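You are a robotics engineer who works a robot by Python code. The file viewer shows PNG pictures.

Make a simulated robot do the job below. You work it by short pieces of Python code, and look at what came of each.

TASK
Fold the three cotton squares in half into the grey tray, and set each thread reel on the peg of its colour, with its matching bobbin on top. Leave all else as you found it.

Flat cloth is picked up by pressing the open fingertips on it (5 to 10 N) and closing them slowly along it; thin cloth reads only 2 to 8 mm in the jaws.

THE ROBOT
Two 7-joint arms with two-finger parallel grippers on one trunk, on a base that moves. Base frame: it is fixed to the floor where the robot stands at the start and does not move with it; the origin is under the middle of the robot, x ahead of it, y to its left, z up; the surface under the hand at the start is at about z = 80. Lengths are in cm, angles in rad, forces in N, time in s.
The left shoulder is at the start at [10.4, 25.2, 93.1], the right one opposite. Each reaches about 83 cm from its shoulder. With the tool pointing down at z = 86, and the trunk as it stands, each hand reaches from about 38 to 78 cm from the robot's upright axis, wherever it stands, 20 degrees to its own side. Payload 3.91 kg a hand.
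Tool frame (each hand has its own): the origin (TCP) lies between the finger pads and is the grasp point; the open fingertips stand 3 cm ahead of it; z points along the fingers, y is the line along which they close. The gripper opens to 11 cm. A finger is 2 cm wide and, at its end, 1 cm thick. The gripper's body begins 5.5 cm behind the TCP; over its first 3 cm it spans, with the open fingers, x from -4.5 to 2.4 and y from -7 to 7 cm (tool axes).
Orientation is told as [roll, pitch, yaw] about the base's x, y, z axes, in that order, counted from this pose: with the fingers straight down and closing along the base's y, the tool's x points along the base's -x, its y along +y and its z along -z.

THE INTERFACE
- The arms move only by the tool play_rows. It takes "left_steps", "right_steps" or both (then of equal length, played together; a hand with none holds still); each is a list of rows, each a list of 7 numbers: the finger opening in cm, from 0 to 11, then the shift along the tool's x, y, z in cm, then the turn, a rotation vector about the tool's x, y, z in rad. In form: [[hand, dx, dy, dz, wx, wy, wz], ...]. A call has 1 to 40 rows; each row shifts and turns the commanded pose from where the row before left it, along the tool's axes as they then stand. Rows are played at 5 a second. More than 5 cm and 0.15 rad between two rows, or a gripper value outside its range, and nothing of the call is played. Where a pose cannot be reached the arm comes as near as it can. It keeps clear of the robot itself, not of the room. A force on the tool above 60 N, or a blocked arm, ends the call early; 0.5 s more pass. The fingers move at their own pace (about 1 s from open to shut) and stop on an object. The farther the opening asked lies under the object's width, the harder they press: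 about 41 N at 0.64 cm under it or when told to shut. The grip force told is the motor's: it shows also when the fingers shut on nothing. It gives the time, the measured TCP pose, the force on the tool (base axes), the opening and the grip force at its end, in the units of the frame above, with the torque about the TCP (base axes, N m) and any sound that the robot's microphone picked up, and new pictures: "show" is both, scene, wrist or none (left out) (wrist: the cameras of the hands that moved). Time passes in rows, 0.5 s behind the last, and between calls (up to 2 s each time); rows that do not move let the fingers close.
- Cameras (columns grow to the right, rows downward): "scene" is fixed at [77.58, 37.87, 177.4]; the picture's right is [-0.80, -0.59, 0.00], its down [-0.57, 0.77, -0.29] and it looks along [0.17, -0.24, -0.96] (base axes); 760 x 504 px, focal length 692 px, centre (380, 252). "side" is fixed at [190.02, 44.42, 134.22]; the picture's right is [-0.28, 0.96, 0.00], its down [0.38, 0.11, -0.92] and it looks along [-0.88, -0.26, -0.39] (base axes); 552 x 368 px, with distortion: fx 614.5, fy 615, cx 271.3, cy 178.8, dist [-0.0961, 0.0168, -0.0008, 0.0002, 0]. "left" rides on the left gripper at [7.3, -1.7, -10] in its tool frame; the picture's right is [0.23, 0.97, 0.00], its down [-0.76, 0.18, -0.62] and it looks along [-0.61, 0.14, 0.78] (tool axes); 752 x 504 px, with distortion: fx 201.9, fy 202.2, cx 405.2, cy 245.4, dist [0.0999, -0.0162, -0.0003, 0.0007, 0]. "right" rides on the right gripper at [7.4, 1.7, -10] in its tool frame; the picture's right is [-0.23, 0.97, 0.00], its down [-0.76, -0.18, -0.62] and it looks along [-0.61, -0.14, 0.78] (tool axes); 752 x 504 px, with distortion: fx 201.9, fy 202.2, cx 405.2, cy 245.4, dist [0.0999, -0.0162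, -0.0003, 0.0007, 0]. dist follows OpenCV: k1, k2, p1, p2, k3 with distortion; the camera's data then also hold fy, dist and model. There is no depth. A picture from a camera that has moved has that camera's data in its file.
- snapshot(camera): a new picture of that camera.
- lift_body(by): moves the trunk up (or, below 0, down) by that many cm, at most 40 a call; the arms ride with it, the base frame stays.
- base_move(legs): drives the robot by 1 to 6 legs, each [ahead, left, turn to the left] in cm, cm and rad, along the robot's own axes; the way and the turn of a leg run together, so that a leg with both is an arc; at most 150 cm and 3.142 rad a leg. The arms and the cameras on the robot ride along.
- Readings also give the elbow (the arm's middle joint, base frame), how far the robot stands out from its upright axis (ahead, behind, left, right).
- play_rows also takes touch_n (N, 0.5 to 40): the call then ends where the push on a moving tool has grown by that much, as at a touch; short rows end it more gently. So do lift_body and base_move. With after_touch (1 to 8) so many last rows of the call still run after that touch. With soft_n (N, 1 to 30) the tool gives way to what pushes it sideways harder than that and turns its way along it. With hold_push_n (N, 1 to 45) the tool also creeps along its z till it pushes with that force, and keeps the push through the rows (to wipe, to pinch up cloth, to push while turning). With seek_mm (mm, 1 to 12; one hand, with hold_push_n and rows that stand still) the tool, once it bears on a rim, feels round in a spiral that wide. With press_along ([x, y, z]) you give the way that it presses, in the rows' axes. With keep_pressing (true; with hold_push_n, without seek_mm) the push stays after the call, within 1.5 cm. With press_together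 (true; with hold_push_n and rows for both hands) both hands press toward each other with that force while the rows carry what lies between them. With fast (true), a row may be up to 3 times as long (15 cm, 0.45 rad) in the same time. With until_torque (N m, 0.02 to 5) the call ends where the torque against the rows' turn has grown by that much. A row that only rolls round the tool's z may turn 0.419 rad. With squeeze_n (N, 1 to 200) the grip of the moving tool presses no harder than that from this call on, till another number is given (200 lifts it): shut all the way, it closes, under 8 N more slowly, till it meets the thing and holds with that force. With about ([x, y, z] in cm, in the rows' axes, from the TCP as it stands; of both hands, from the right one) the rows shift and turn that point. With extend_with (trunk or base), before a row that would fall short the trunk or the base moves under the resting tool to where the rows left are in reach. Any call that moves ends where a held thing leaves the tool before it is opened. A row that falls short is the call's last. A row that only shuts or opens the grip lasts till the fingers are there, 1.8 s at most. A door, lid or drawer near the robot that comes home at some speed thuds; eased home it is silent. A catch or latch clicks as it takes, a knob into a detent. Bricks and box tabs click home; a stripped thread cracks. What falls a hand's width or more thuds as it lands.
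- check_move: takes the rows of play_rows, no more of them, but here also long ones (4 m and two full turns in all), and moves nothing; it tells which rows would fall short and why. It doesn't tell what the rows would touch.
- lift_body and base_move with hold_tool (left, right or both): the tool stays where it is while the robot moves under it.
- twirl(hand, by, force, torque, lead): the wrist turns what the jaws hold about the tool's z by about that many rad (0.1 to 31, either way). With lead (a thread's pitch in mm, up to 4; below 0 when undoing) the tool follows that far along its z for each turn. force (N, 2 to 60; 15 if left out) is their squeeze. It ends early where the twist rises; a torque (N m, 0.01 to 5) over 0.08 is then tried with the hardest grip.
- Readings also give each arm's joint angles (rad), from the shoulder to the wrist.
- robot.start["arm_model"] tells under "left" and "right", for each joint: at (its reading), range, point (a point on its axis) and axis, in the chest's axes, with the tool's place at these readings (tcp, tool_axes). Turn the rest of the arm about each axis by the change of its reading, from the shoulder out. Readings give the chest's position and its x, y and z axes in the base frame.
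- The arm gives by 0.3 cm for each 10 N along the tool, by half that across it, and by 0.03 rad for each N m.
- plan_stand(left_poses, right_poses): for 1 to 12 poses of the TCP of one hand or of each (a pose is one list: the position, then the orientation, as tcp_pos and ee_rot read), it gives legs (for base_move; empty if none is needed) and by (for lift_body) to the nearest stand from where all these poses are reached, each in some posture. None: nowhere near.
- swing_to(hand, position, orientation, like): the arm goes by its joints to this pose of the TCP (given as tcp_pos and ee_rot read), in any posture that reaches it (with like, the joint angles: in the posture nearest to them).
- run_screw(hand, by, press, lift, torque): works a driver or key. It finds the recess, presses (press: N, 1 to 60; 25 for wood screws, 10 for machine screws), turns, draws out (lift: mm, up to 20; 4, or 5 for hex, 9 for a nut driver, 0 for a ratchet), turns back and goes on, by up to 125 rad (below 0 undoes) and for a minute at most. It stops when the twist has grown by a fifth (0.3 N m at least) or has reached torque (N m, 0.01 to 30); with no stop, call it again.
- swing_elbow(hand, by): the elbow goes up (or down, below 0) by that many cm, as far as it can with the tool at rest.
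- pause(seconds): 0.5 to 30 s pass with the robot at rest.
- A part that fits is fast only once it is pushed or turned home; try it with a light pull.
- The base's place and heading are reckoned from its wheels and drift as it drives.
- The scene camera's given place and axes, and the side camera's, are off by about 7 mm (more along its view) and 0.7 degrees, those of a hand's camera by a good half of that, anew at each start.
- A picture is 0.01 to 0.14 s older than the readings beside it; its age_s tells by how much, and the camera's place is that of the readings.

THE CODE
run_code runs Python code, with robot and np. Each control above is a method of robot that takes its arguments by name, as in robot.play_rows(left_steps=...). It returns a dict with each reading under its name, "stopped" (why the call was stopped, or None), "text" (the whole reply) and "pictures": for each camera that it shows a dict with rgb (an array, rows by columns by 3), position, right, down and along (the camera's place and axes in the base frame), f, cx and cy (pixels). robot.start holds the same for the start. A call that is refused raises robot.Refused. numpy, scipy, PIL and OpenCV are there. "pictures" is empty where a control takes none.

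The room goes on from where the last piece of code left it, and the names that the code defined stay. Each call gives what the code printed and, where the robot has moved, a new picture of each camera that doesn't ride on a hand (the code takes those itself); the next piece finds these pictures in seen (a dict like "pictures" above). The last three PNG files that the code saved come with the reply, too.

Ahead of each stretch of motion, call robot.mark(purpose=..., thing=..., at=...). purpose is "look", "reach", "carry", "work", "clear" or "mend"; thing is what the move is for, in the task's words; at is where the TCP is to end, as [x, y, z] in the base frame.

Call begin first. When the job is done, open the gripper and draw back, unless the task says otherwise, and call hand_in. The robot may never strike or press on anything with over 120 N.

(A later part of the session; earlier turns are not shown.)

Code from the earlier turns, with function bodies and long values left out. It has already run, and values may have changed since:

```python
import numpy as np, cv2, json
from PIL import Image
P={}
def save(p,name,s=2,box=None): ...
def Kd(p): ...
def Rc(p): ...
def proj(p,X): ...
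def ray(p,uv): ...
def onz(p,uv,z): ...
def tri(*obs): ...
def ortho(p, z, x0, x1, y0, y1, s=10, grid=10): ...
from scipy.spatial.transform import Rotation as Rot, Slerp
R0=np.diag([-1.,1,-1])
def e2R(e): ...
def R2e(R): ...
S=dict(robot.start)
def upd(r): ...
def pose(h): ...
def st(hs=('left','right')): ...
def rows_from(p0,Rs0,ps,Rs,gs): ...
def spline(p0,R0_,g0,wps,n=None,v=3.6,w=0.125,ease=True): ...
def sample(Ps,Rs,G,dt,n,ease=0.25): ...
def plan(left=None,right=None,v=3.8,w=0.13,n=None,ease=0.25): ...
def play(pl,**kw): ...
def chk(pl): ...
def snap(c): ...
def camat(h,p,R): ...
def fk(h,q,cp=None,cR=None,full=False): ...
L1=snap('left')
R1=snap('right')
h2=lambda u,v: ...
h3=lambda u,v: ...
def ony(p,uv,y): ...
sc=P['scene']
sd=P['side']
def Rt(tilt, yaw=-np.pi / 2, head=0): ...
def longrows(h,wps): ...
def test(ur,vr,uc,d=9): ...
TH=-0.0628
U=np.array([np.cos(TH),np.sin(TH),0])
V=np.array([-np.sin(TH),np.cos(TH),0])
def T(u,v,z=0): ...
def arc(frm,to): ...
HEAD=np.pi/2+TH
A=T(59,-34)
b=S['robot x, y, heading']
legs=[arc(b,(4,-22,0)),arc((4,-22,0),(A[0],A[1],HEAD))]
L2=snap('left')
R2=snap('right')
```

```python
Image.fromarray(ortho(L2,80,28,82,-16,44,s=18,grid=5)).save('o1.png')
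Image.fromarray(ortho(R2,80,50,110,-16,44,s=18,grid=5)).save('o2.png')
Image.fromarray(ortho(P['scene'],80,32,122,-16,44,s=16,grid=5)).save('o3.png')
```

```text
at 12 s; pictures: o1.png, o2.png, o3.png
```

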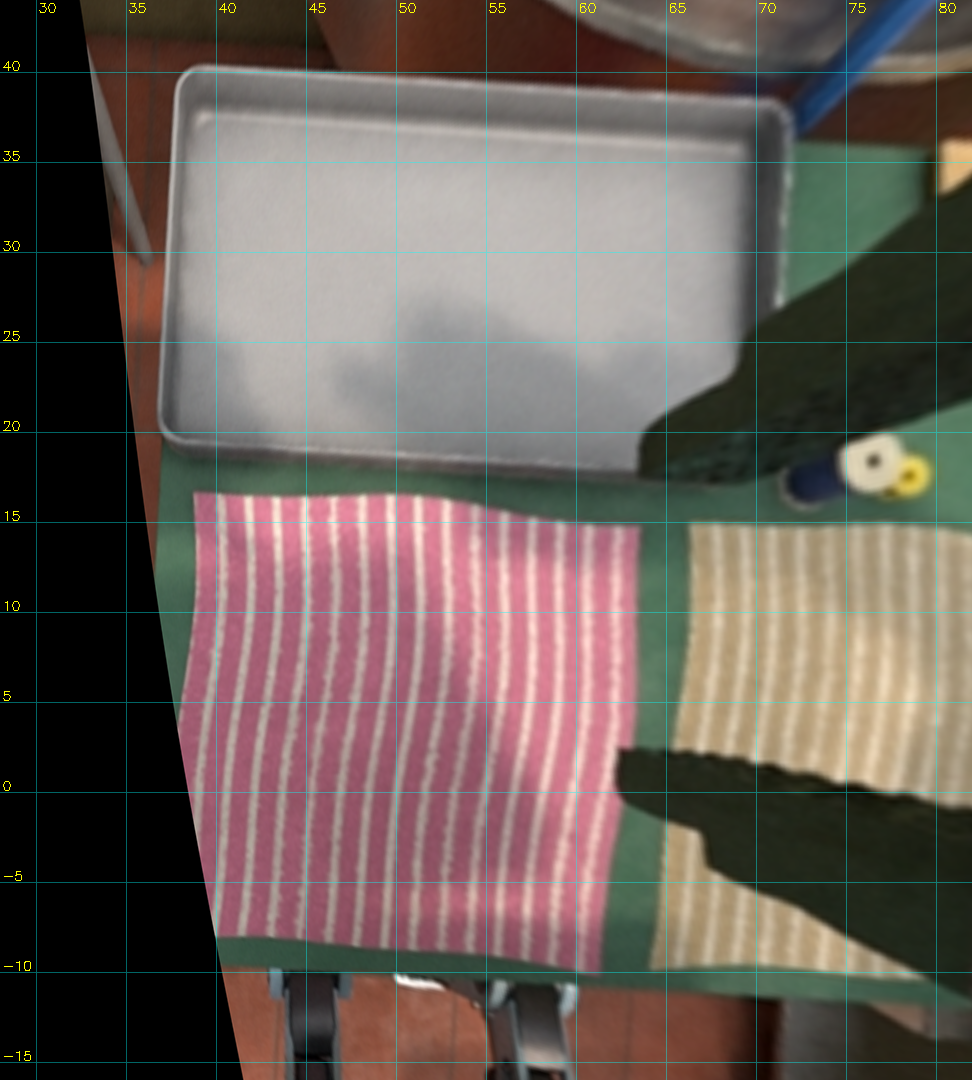

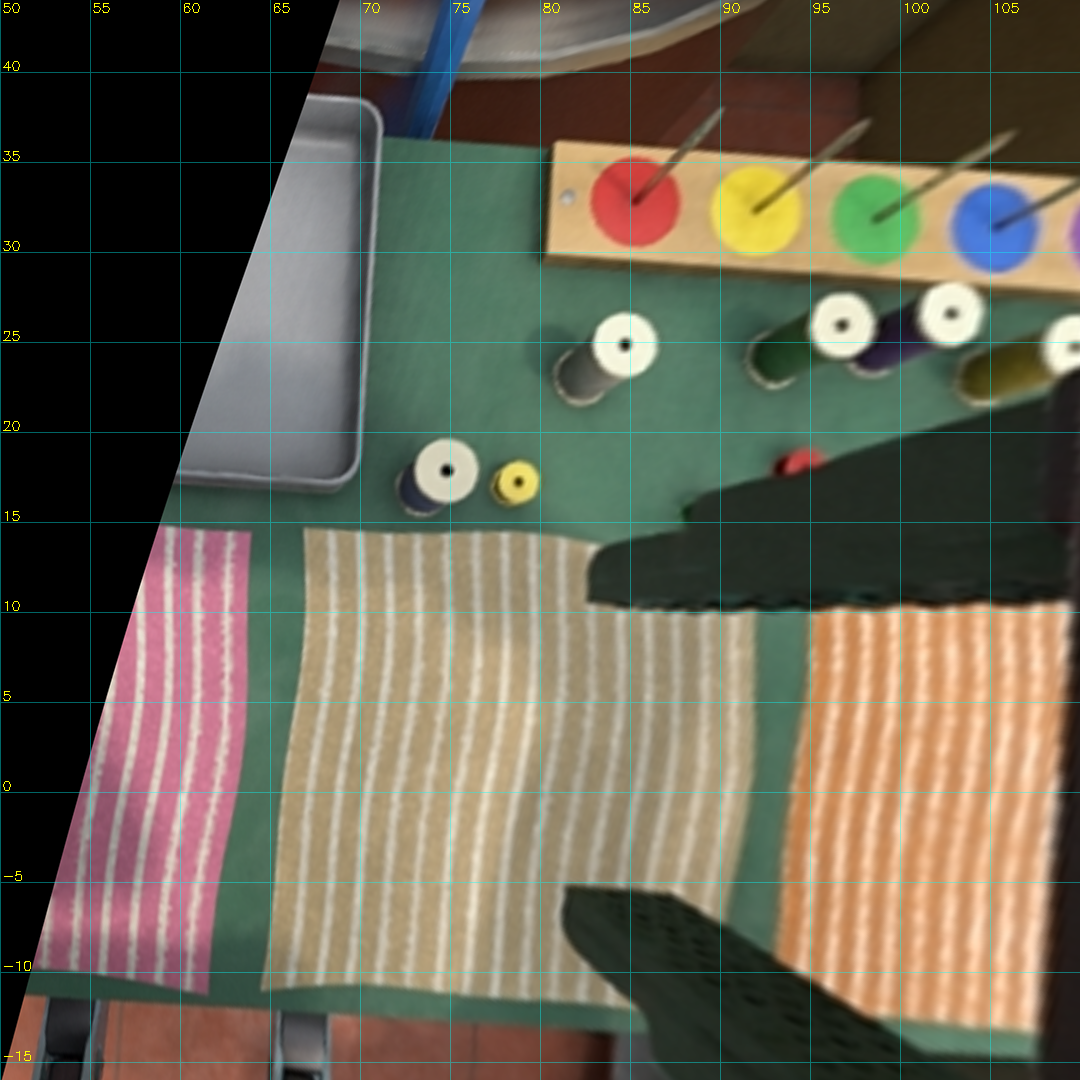

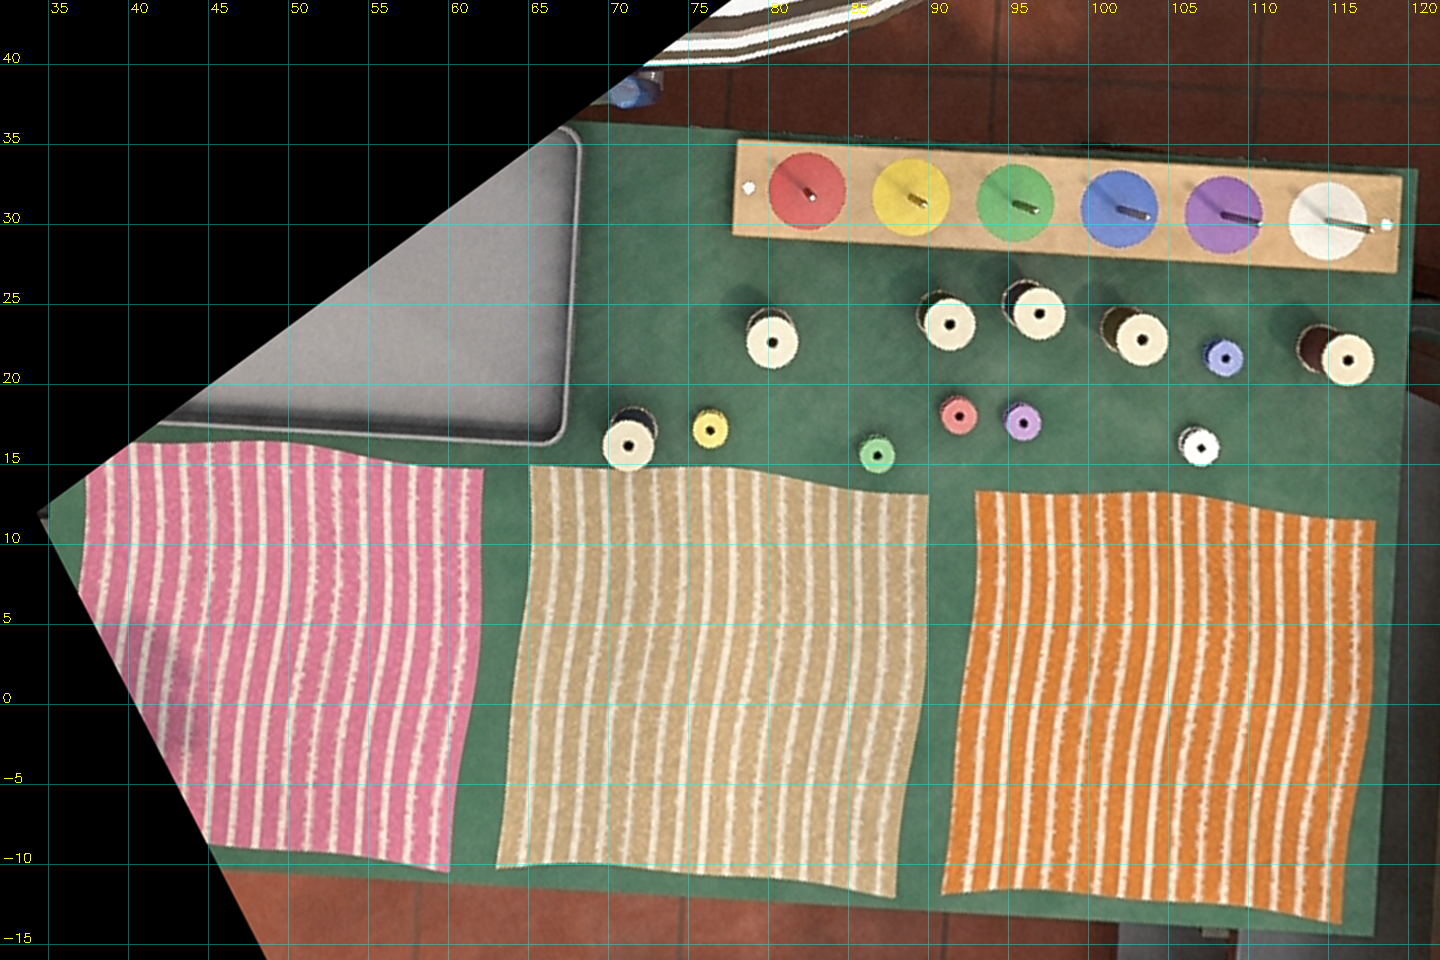

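```python
from scipy.optimize import least_squares
from scipy.sparse import lil_matrix
VIEWS={} # name -> dict(pic,cam,stand,obs)
def addview(name,pic,cam,stand,obs,f=h2): VIEWS[name]=dict(pic=pic,cam=cam,stand=stand,obs={k:np.array(f(*v)) for k,v in obs.items()})
addview('scene',P['scene'],'scene',0,dict(pinkB=(1140,788),pinkC=(1345,524),tanA=(1102,763),tanD=(1308,505),tanB=(826,540),tanC=(1038,301),orD=(1004,283),orC=(760,100),orA=(792,517),orB=(543,316),
  r_blue=(1017,725),r_white=(859,723),r_green=(723,644),r_purple=(655,606),r_yellow=(599,537),r_red=(475,426),b_yellow=(948,694),b_green=(841,591),b_red=(764,577),b_purple=(724,541),b_white=(617,439),b_blue=(554,485),
  pb_red=(755,816),pb_yellow=(682,755),pb_green=(612,695),pb_blue=(544,637),pb_purple=(477,580),pb_white=(412,525),screw1=(795,851),screw2=(376,495)))
addview('side',P['side'],'side',0,dict(pinkD=(742,388),pinkC=(625,476),tanD=(611,489),tanB=(788,679),tanC=(447,615),orA=(778,697),r_blue=(920,515),r_white=(980,573),r_green=(960,643),r_purple=(952,684),r_yellow=(900,729),r_red=(817,840),
  b_yellow=(905,586),b_green=(843,648),b_red=(857,687),b_purple=(834,716),b_white=(752,802),pb_red=(1104,649),pb_yellow=(1082,692),pb_green=(1058,741),pb_blue=(1032,794),pb_purple=(1003,853)),h3)
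addview('L0',P['left'],'left',0,dict(pinkA=(659,228),pinkC=(273,467),tanD=(300,495)))
addview('R0',P['right'],'right',0,dict(pinkB=(1167,393),pinkC=(825,437),tanA=(1157,427),tanD=(834,465),pb_red=(1339,556),screw1=(1363,527)))
addview('L1',L1,'left',0,dict(pinkA=(694,110),pinkB=(1101,269),tanA=(1148,276),tanB=(1470,381),tanC=(1158,594),orD=(1183,599),orC=(1380,647),r_blue=(1363,270)))
addview('R1',R1,'right',0,dict(pinkC=(1054,240),pinkD=(647,314),tanD=(1114,217)))
addview('L2',L2,'left',1,dict(pinkA=(965,72),pinkB=(851,414),pinkC=(602,354),tanA=(847,437),tanD=(610,383),r_blue=(855,510),b_yellow=(846,520)))
addview('R2',R2,'right',1,dict(pinkB=(880,123),pinkC=(543,211),tanA=(891,176),tanD=(573,255),r_blue=(943,278),r_white=(1029,362),r_green=(1035,459),r_purple=(1039,497),b_yellow=(940,327),pb_red=(1127,340),pb_yellow=(1108,405),pb_green=(1094,459),pb_blue=(1083,504),screw1=(1136,296)))
PIV={0:np.zeros(3),1:np.array([57.5,-38,0])}
def corr(pic,m,stand=None,piv=None,arm=None):
    """m: mount error (3 shift, 3 turn) in camera axes"""
    c={k:v for k,v in pic.items()}; M=Rc(pic); pos=np.array(pic['position'])+M.T@m[:3]; M=Rot.from_rotvec(m[3:]).as_matrix().T@M
    if arm is not None: pos=pos+arm[:3]; M=M@Rot.from_rotvec(arm[3:]).as_matrix().T
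    if stand is not None:
        Z=Rot.from_euler('z',stand[2]).as_matrix(); pos=piv+Z@(pos-piv)+np.array([stand[0],stand[1],0]); M=M@Z.T
    c['position']=pos; c['right'],c['down'],c['along']=M; return c
def zgroup(n):
    if n[:3] in('pin','tan') or n[:2]=='or': return 'cloth'
    for g in('r_','b_','pb_','pt_','screw'):
        if n.startswith(g): return g
def BA(armsig=(0.2,0.004),verbose=True):
    cams=['scene','side','left','right']; stands=sorted({v['stand'] for v in VIEWS.values()}-{0}); hv=[k for k,v in VIEWS.items() if v['cam'] in('left','right')]
    names=sorted({n for v in VIEWS.values() for n in v['obs']}); zg=sorted({zgroup(n) for n in names}); Z0={'cloth':80.1,'r_':84.5,'b_':81.1,'pb_':81.2,'pt_':87.7,'screw':81.3}
    x0=[np.zeros(24+3*len(stands)+6*len(hv)),[Z0[g] for g in zg]]
    for n in names:
        v=next(v for v in VIEWS.values() if n in v['obs']); x0.append(onz(v['pic'],v['obs'][n],Z0[zgroup(n)])[:2])
    x0=np.concatenate(x0)
    def unp(x):
        i=24; m={c:x[6*k:6*k+6] for k,c in enumerate(cams)}; s={k:x[i+3*j:i+3*j+3] for j,k in enumerate(stands)}; i+=3*len(stands)
        a={k:x[i+6*j:i+6*j+6] for j,k in enumerate(hv)}; i+=6*len(hv); z=dict(zip(zg,x[i:i+len(zg)])); i+=len(zg)
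        return m,s,a,z,{n:np.array([x[i+2*j],x[i+2*j+1],z[zgroup(n)]]) for j,n in enumerate(names)}
    def res(x,show=False):
        m,s,a,z,X=unp(x); r=[]
        for k,v in VIEWS.items():
            c=corr(v['pic'],m[v['cam']],s.get(v['stand']),PIV[v['stand']],a.get(k)); e=proj(c,[X[n] for n in v['obs']])-np.array(list(v['obs'].values())); r.append(e.ravel()/0.5)
            if show: print(k,'rms %.2f'%np.sqrt((e**2).mean()),{n:np.round(q,1).tolist() for n,q in zip(v['obs'],e) if abs(q).max()>1.2},np.round(a[k],3) if k in a else '')
        for c in cams:
            k=1 if c in('scene','side') else .55; r.append(m[c]/(k*np.array([.45,.45,.7,.007,.007,.007])))
        for k in s: r.append(s[k]/[3,3,.04])
        for k in a: r.append(a[k]/np.repeat(armsig,3))
        if 'ZC' in globals(): r.append([(z['cloth']-ZC)/0.15])
        return np.concatenate(r)
    o=least_squares(res,x0,loss='soft_l1',f_scale=2.5,x_scale='jac')
    m,s,a,z,X=unp(o.x)
    if verbose:
        res(o.x,True); print({k:np.round(v,4).tolist() for k,v in m.items()}); print(s,z)
    return m,s,a,z,X
MNT,STD,ARM,ZZ,LM=BA()
def w2t(X,k): # world -> told frame at stand k
    s=STD[k]; Z=Rot.from_euler('z',s[2]).as_matrix(); return PIV[k]+Z.T@(np.array(X)-np.array([s[0],s[1],0])-PIV[k])
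for n in LM: print(n,np.round(LM[n],2),np.round(w2t(LM[n],1),2))
```

```text
scene rms 0.25 {} 
side rms 0.27 {} 
L0 rms 0.41 {} [-0.299 -0.034 -0.008 -0.001  0.002 -0.001]
R0 rms 0.17 {} [ 0.252  0.201 -0.102 -0.001 -0.     0.   ]
L1 rms 0.31 {} [-0.001 -0.291  0.083 -0.001  0.002 -0.003]
R1 rms 0.06 {} [-0.041  0.066 -0.117  0.001  0.001 -0.   ]
L2 rms 0.29 {} [ 0.161  0.012  0.088 -0.001 -0.003 -0.001]
R2 rms 0.38 {} [-0.167 -0.01   0.016  0.002 -0.003  0.001]
{'scene': [-0.4225, 0.066, 0.1755, 0.003, -0.001, 0.0021], 'side': [-0.1346, -0.2339, -0.4241, -0.001, -0.0044, -0.0085], 'left': [-0.0669, 0.375, -0.137, -0.001, -0.0059, 0.0012], 'right': [0.1931, -0.2376, 0.6142, -0.0018, 0.0008, -0.0008]}
{1: array([-1.17620862,  0.39408167,  0.00397643])} {'b_': np.float64(81.26026114700186), 'cloth': np.float64(80.2004841869582), 'pb_': np.float64(81.52707363497942), 'r_': np.float64(84.68797182798006), 'screw': np.float64(81.43671471374148)}
b_blue [108.7   21.9   81.26] [110.11  21.3   81.26]
b_green [87.25 16.   81.26] [88.64 15.49 81.26]
b_purple [96.18 17.97 81.26] [97.58 17.41 81.26]
b_red [92.28 18.38 81.26] [93.68 17.84 81.26]
b_white [107.18  16.38  81.26] [108.57  15.79  81.26]
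b_yellow [76.95 17.57 81.26] [78.35 17.09 81.26]
orA [93.39 13.4  80.2 ] [94.77 12.86 80.2 ]
orB [118.27  11.61  80.2 ] [119.64  10.96  80.2 ]
orC [116.15 -13.6   80.2 ] [117.42 -14.23  80.2 ]
orD [ 91.33 -11.62  80.2 ] [ 92.6  -12.15  80.2 ]
pb_blue [102.13  31.12  81.53] [103.58  30.54  81.53]
pb_green [95.73 31.52 81.53] [97.18 30.97 81.53]
pb_purple [108.56  30.74  81.53] [110.01  30.14  81.53]
pb_red [82.9  32.34 81.53] [84.35 31.84 81.53]
pb_white [114.96  30.37  81.53] [116.4   29.74  81.53]
pb_yellow [89.3  31.93 81.53] [90.75 31.4  81.53]
pinkA [37.93 16.78 80.2 ] [39.32 16.46 80.2 ]
pinkB [62.77 14.92 80.2 ] [64.16 14.5  80.2 ]
pinkC [ 60.55 -10.12  80.2 ] [ 61.84 -10.53  80.2 ]
pinkD [35.83 -8.23 80.2 ] [37.12 -8.54 80.2 ]
r_blue [72.17 17.35 84.69] [73.57 16.89 84.69]
r_green [91.21 24.51 84.69] [92.64 23.97 84.69]
r_purple [96.54 25.15 84.69] [97.96 24.59 84.69]
r_red [114.92  22.39  84.69] [116.33  21.76  84.69]
r_white [80.7  23.5  84.69] [82.12 23.01 84.69]
r_yellow [102.69  23.6   84.69] [104.11  23.02  84.69]
screw1 [79.37 32.51 81.44] [80.83 32.02 81.44]
screw2 [118.58  30.18  81.44] [120.03  29.54  81.44]
tanA [65.7 15.1 80.2] [67.08 14.67 80.2 ]
tanB [90.43 13.22 80.2 ] [91.81 12.69 80.2 ]
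tanC [ 88.47 -11.78  80.2 ] [ 89.75 -12.31  80.2 ]
tanD [63.45 -9.86 80.2 ] [ 64.74 -10.28  80.2 ]
at 12 s; pictures: none, as the robot has not moved
```

```python
def Rg_(yaw,tilt=0):  # closing across the table; fingers lean away from the robot by tilt
    return Rot.from_euler('z',yaw).as_matrix()@Rot.from_euler('x',tilt).as_matrix()@R0
pL=np.array([41.3,3.9,0]);pR=np.array([60.0,2.25,0]);YW=-0.08
up=lambda p,z:np.array([p[0],p[1],z])
pl=plan(left=[(up(pL,90),Rg_(YW),5),(up(pL,84.4),Rg_(YW),5)],right=[(up(pR,90),Rg_(YW),5),(up(pR,84.4),Rg_(YW),5)],v=3.0)
r=chk(pl)
if 'every row' in r['text']:
    robot.mark(purpose='reach',thing='pink cotton square',at=list(up(pR,83.1)))
    play(pl); st()
    L3=snap('left');R3=snap('right')
    save(L3,'left.png');save(R3,'right.png')
    def hc(pic,h): return corr(pic,MNT[h])
    Image.fromarray(np.hstack([ortho(hc(L3,'left'),80.1,30,60,-14,22,s=20,grid=5),ortho(hc(R3,'right'),80.1,48,78,-14,22,s=20,grid=5)])).save('o1.png')
```

```text
11 rows: every row is in reach
t 15.0 stopped: None base [57.49, -38.06, 1.503] chest [58.25, -31.47, 104.03]
  left [41.26, 3.84, 84.41] [-0.002, 0.0, -0.084] F [0.1, -0.1, 0.2] open 4.9 g 0.0 elb [11.19, -2.88, 103.91] q [2.215, 0.881, -1.607, 2.258, 1.595, -1.552, -0.208]
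  right [59.98, 2.14, 84.42] [0.002, -0.002, -0.084] F [0.1, 0.0, 0.3] open 4.9 g 0.0 elb [90.6, 0.79, 106.82] q [2.295, 0.232, -1.681, 1.943, -1.484, 1.454, 0.14]
at 15 s; pictures: scene, side, left.png, right.png, o1.png
```

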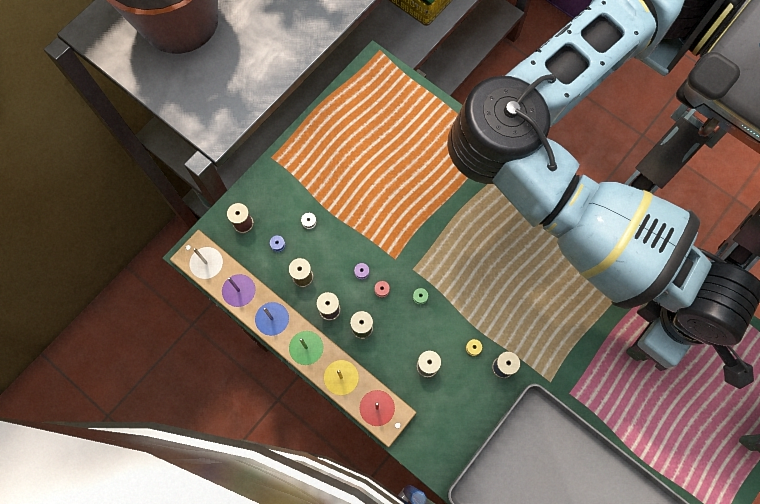

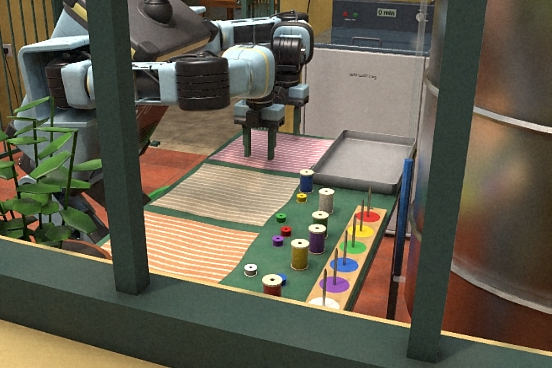

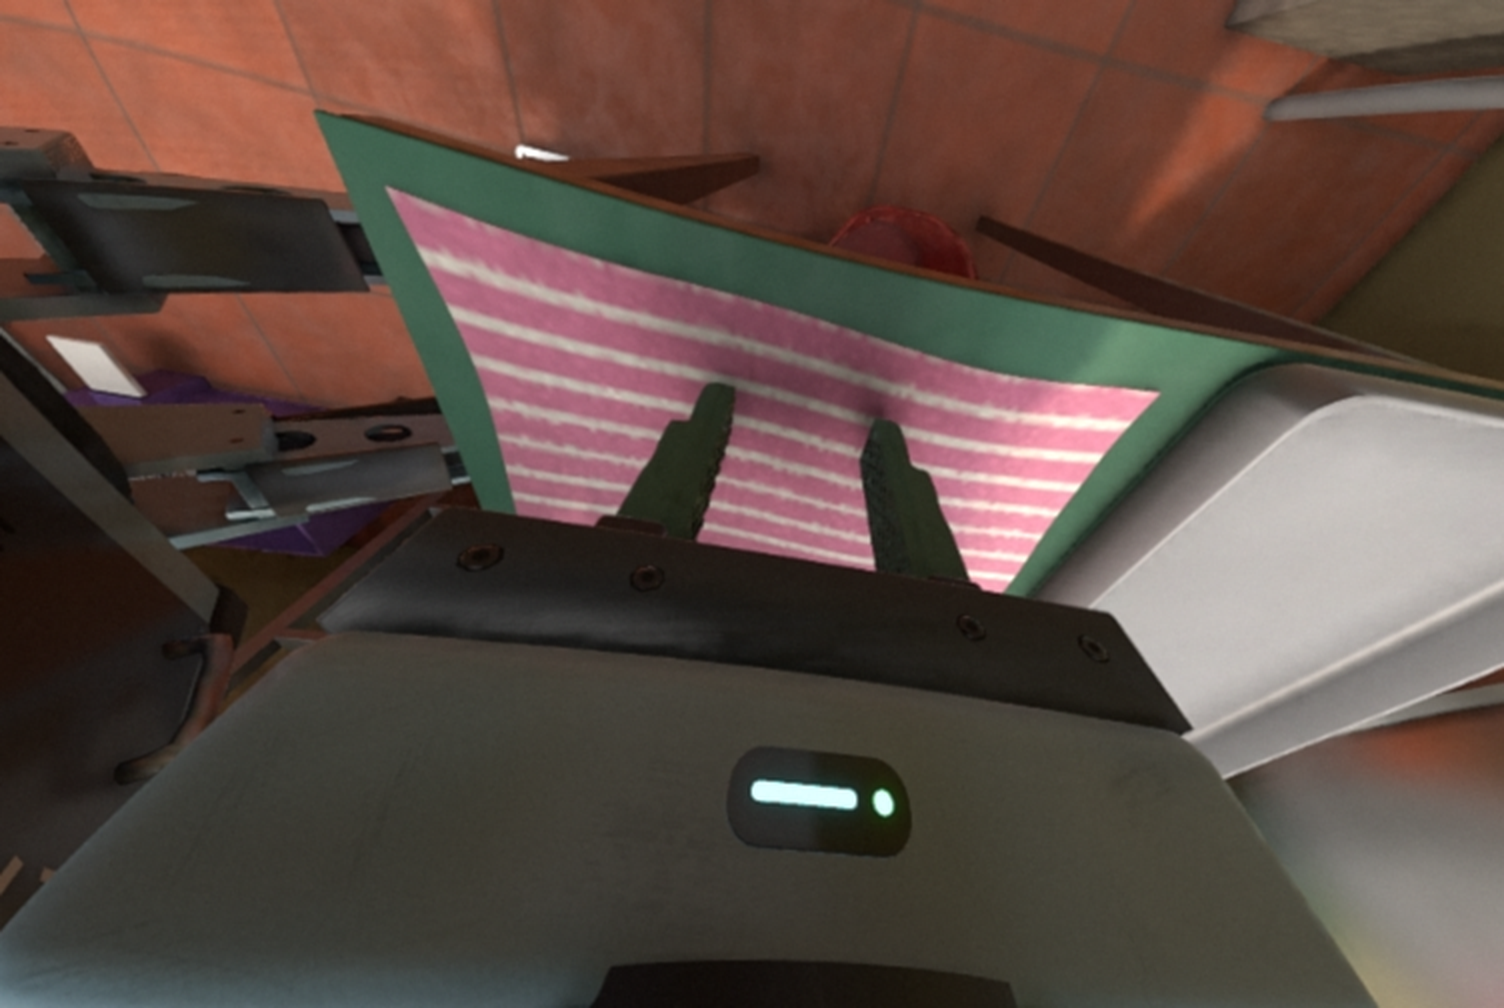

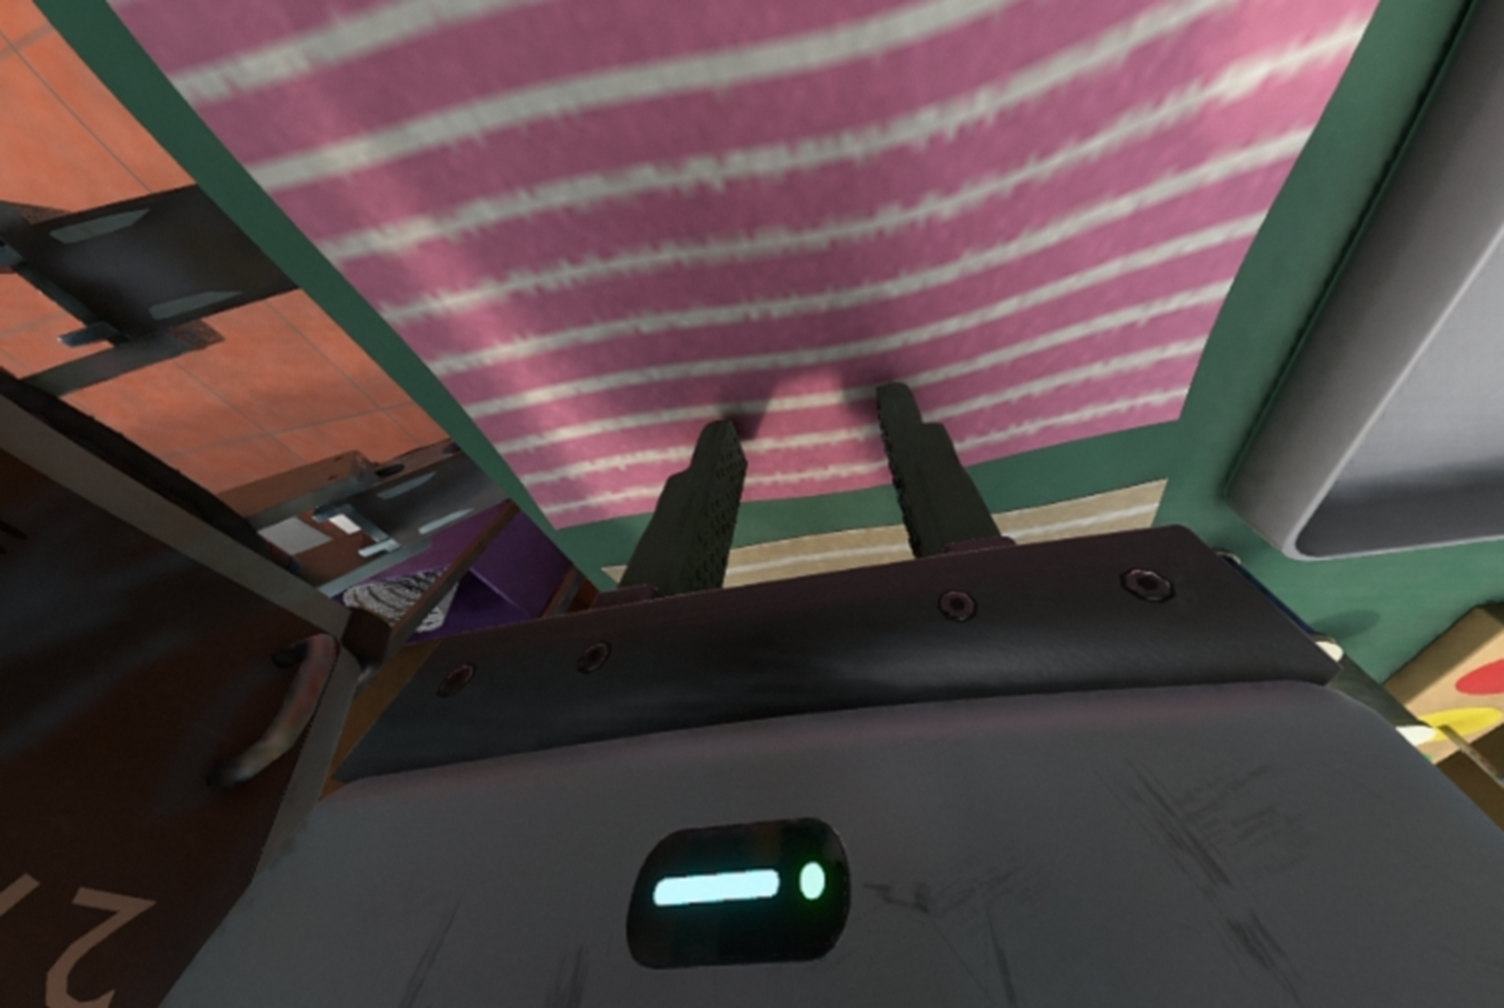

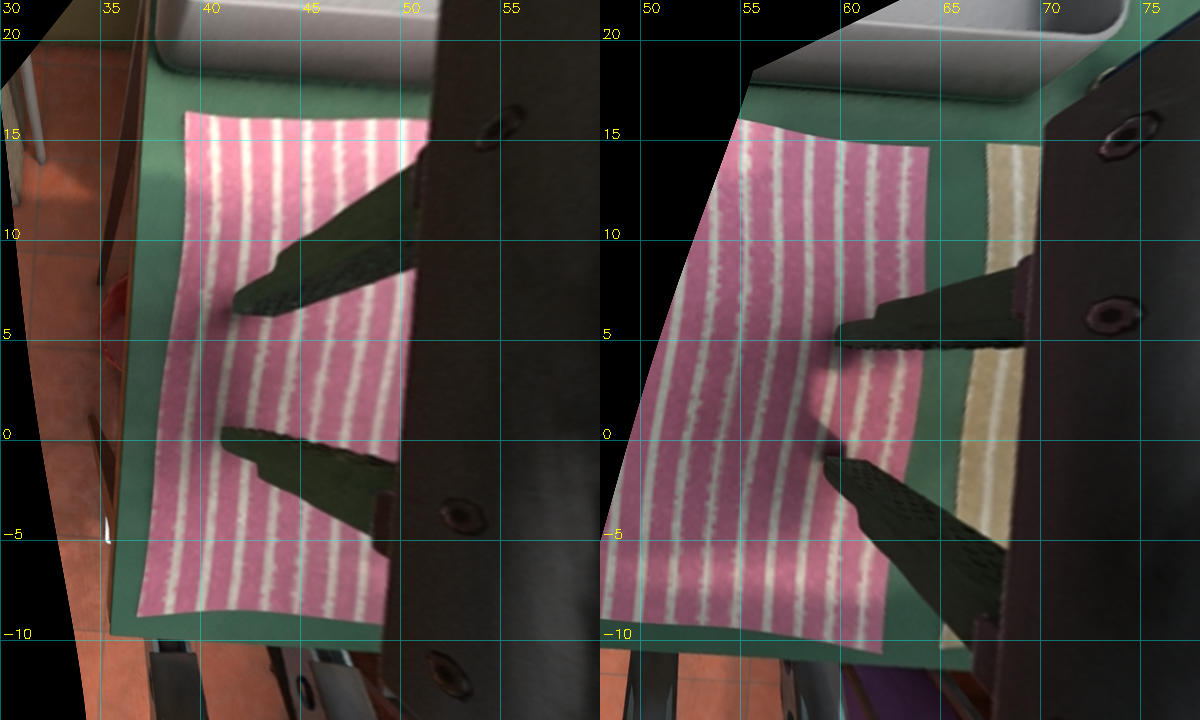

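```python
def pinch_rows(g0,shift=(0,0,0),nwait=7,step=0.42):
    rows=[[g0,shift[0]/2,shift[1]/2,shift[2]/2,0,0,0] for i in range(2)]+[[g0,0,0,0,0,0,0] for i in range(nwait-2)]
    g=g0
    while g>0:
        g=g-step
        if g<0.35: g=0
        rows.append([float(g),0,0,0,0,0,0])
    return rows+[[0,0,0,0,0,0,0]]*2
robot.mark(purpose='work',thing='pink cotton square',at=list(up(pR,83.1)))
r=play(dict(left_steps=pinch_rows(5,(0,0.05,0.6)),right_steps=pinch_rows(5,(0,0.3,0.6))),hold_push_n=7); print(r['text'])
L4=snap('left');R4=snap('right')
save(L4,'left.png');save(R4,'right.png'); save(snap('side'),'side.png',5,(170,80,400,220))
```

```text
clock: 24.4
left_tcp_pos: [41.32, 3.85, 82.9]
left_ee_rot: [0.004, 0.003, -0.082]
left_wrist_force: [1.2, -1.1, 7.7]
left_mean force: [0.61, -0.98, 6.71]
left_wrist_torque: [-0.01, 0.06, 0.01]
left_opening: 0.0
left_gripper_force: 2.7
left_joint angles: [2.18, 0.878, -1.623, 2.257, 1.548, -1.536, -0.202]
left_elbow: [11.3, -2.81, 103.09]
right_tcp_pos: [59.95, 2.45, 83.44]
right_ee_rot: [0.002, 0.005, -0.08]
right_wrist_force: [-0.9, -1.1, 5.8]
right_mean force: [-0.31, -1.08, 6.99]
right_wrist_torque: [-0.06, 0.02, -0.01]
right_opening: 0.2
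right_gripper_force: 11.0
right_joint angles: [2.274, 0.234, -1.691, 1.932, -1.508, 1.44, 0.127]
right_elbow: [90.6, 0.9, 106.1]
left joints allow a turn about the tool's z of: [2.793, -3.142]
right joints allow a turn about the tool's z of: [2.793, -3.142]
trunk travel left (down, up): [-29.1, 22.3]
robot x, y, heading: [57.49, -38.06, 1.503]
stands out: [48.0, 32.0, 55.0, 36.0]
chest position: [58.25, -31.54, 104.03]
chest axes: [[0.0591, 0.8259, -0.5607], [-0.9974, 0.0716, 0.0002], [0.0403, 0.5593, 0.828]]
at 24 s; pictures: scene, side, left.png, right.png, side.png
```

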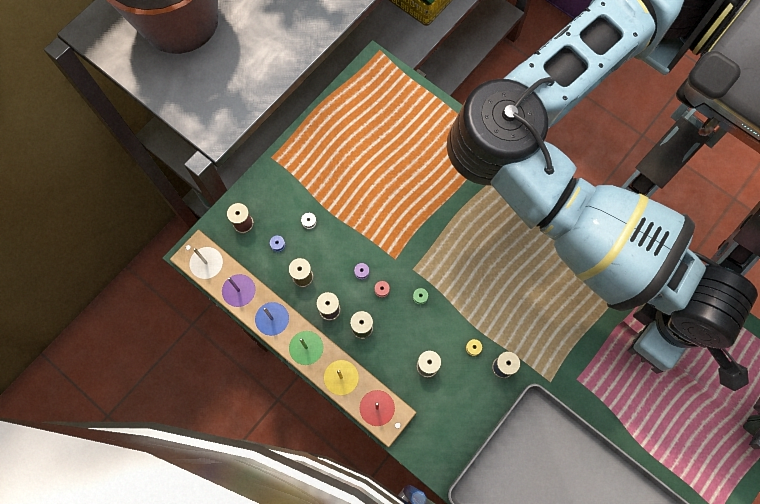

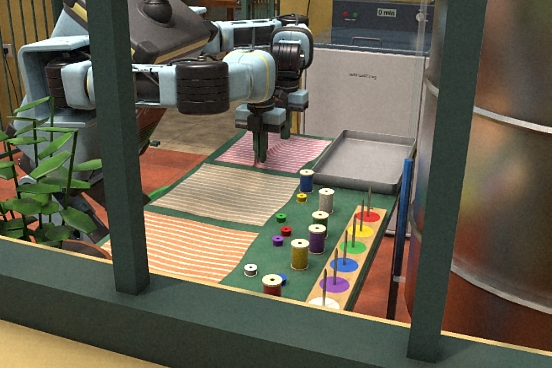

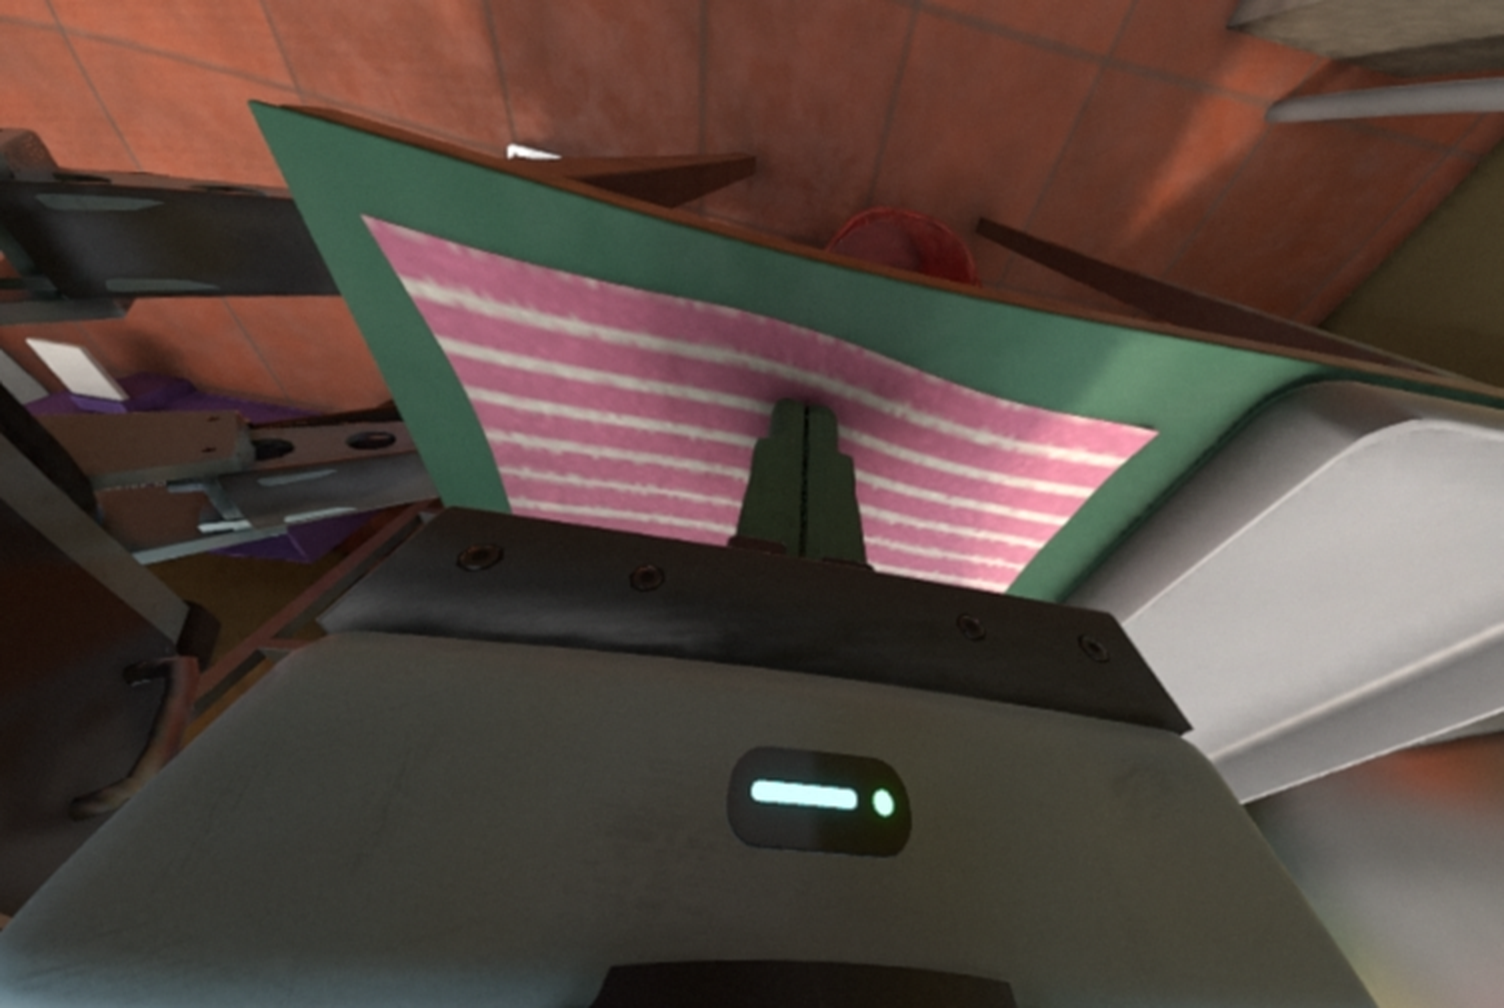

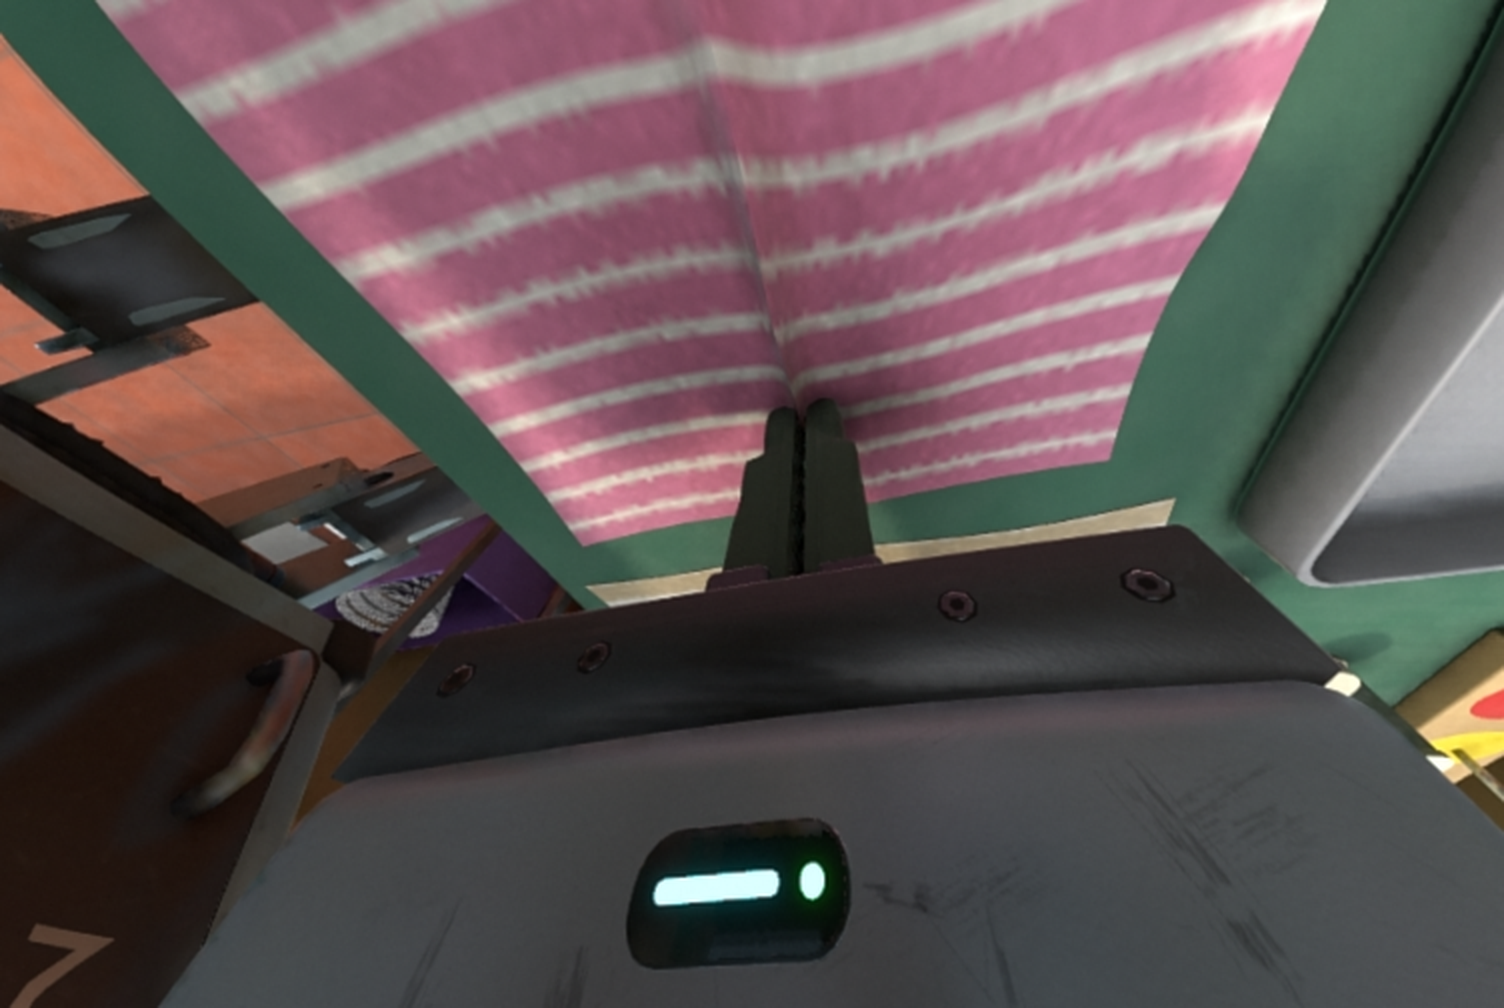

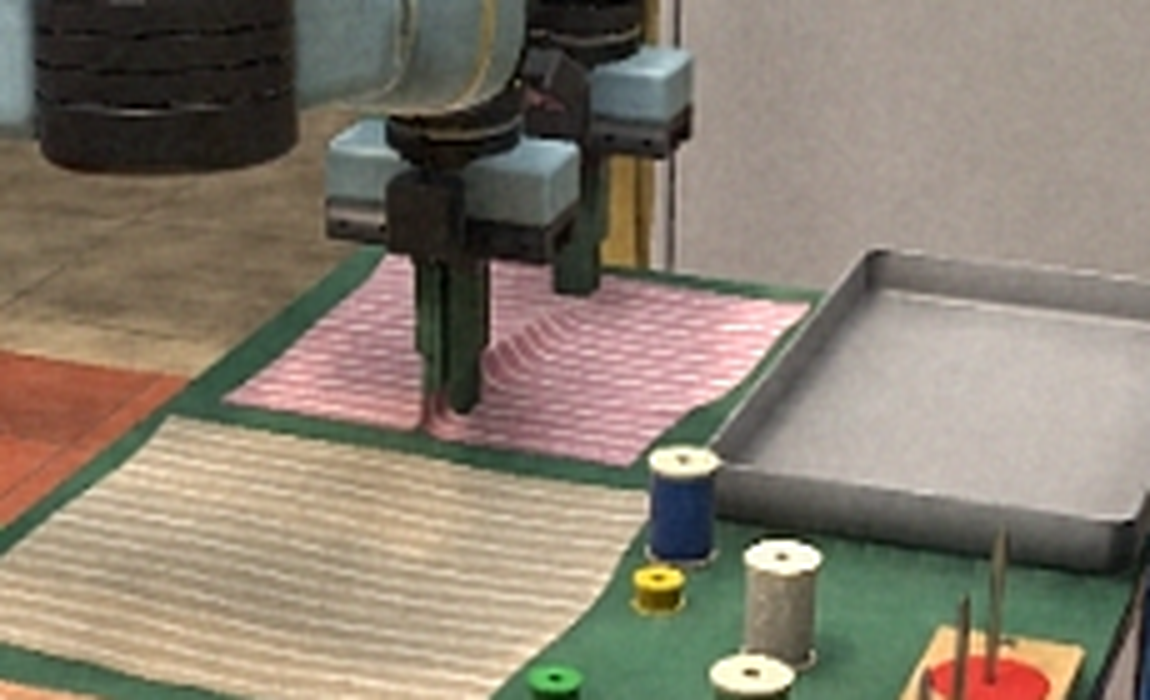

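```python
robot.mark(purpose='mend',thing='pink cotton square',at=list(up(pL,84.8)))
Lr=[[0,0,0,-0.8,0,0,0],[3,0,0,-0.8,0,0,0],[5.5,0,0,-0.4,0,0,0],[5.5,0,0,0,0,0,0]]
Rr=[[0,0,0,-0.4,0,0,0],[0,0,0,-0.6,0,0,0],[0,0,0,-0.6,0,0,0],[0,0,0,-0.4,0,0,0]]
play(dict(left_steps=Lr,right_steps=Rr)); st()
L4=snap('left');R4=snap('right')
save(L4,'left.png');save(R4,'right.png'); save(snap('side'),'side.png',5,(170,80,400,220))
```

```text
t 25.6 stopped: None base [57.49, -38.06, 1.503] chest [58.22, -31.43, 104.01]
  left [41.29, 3.9, 84.7] [0.004, 0.003, -0.081] F [0.1, 0.1, -0.3] open 5.48 g 0.1 elb [11.21, -2.9, 103.81] q [2.21, 0.88, -1.592, 2.258, 1.595, -1.566, -0.201]
  right [59.98, 2.48, 85.13] [0.004, 0.003, -0.08] F [-0.1, 0.2, -0.3] open 0.2 g 11.0 elb [90.7, 0.8, 107.0] q [2.299, 0.237, -1.662, 1.934, -1.477, 1.466, 0.124]
at 26 s; pictures: scene, side, left.png, right.png, side.png
```

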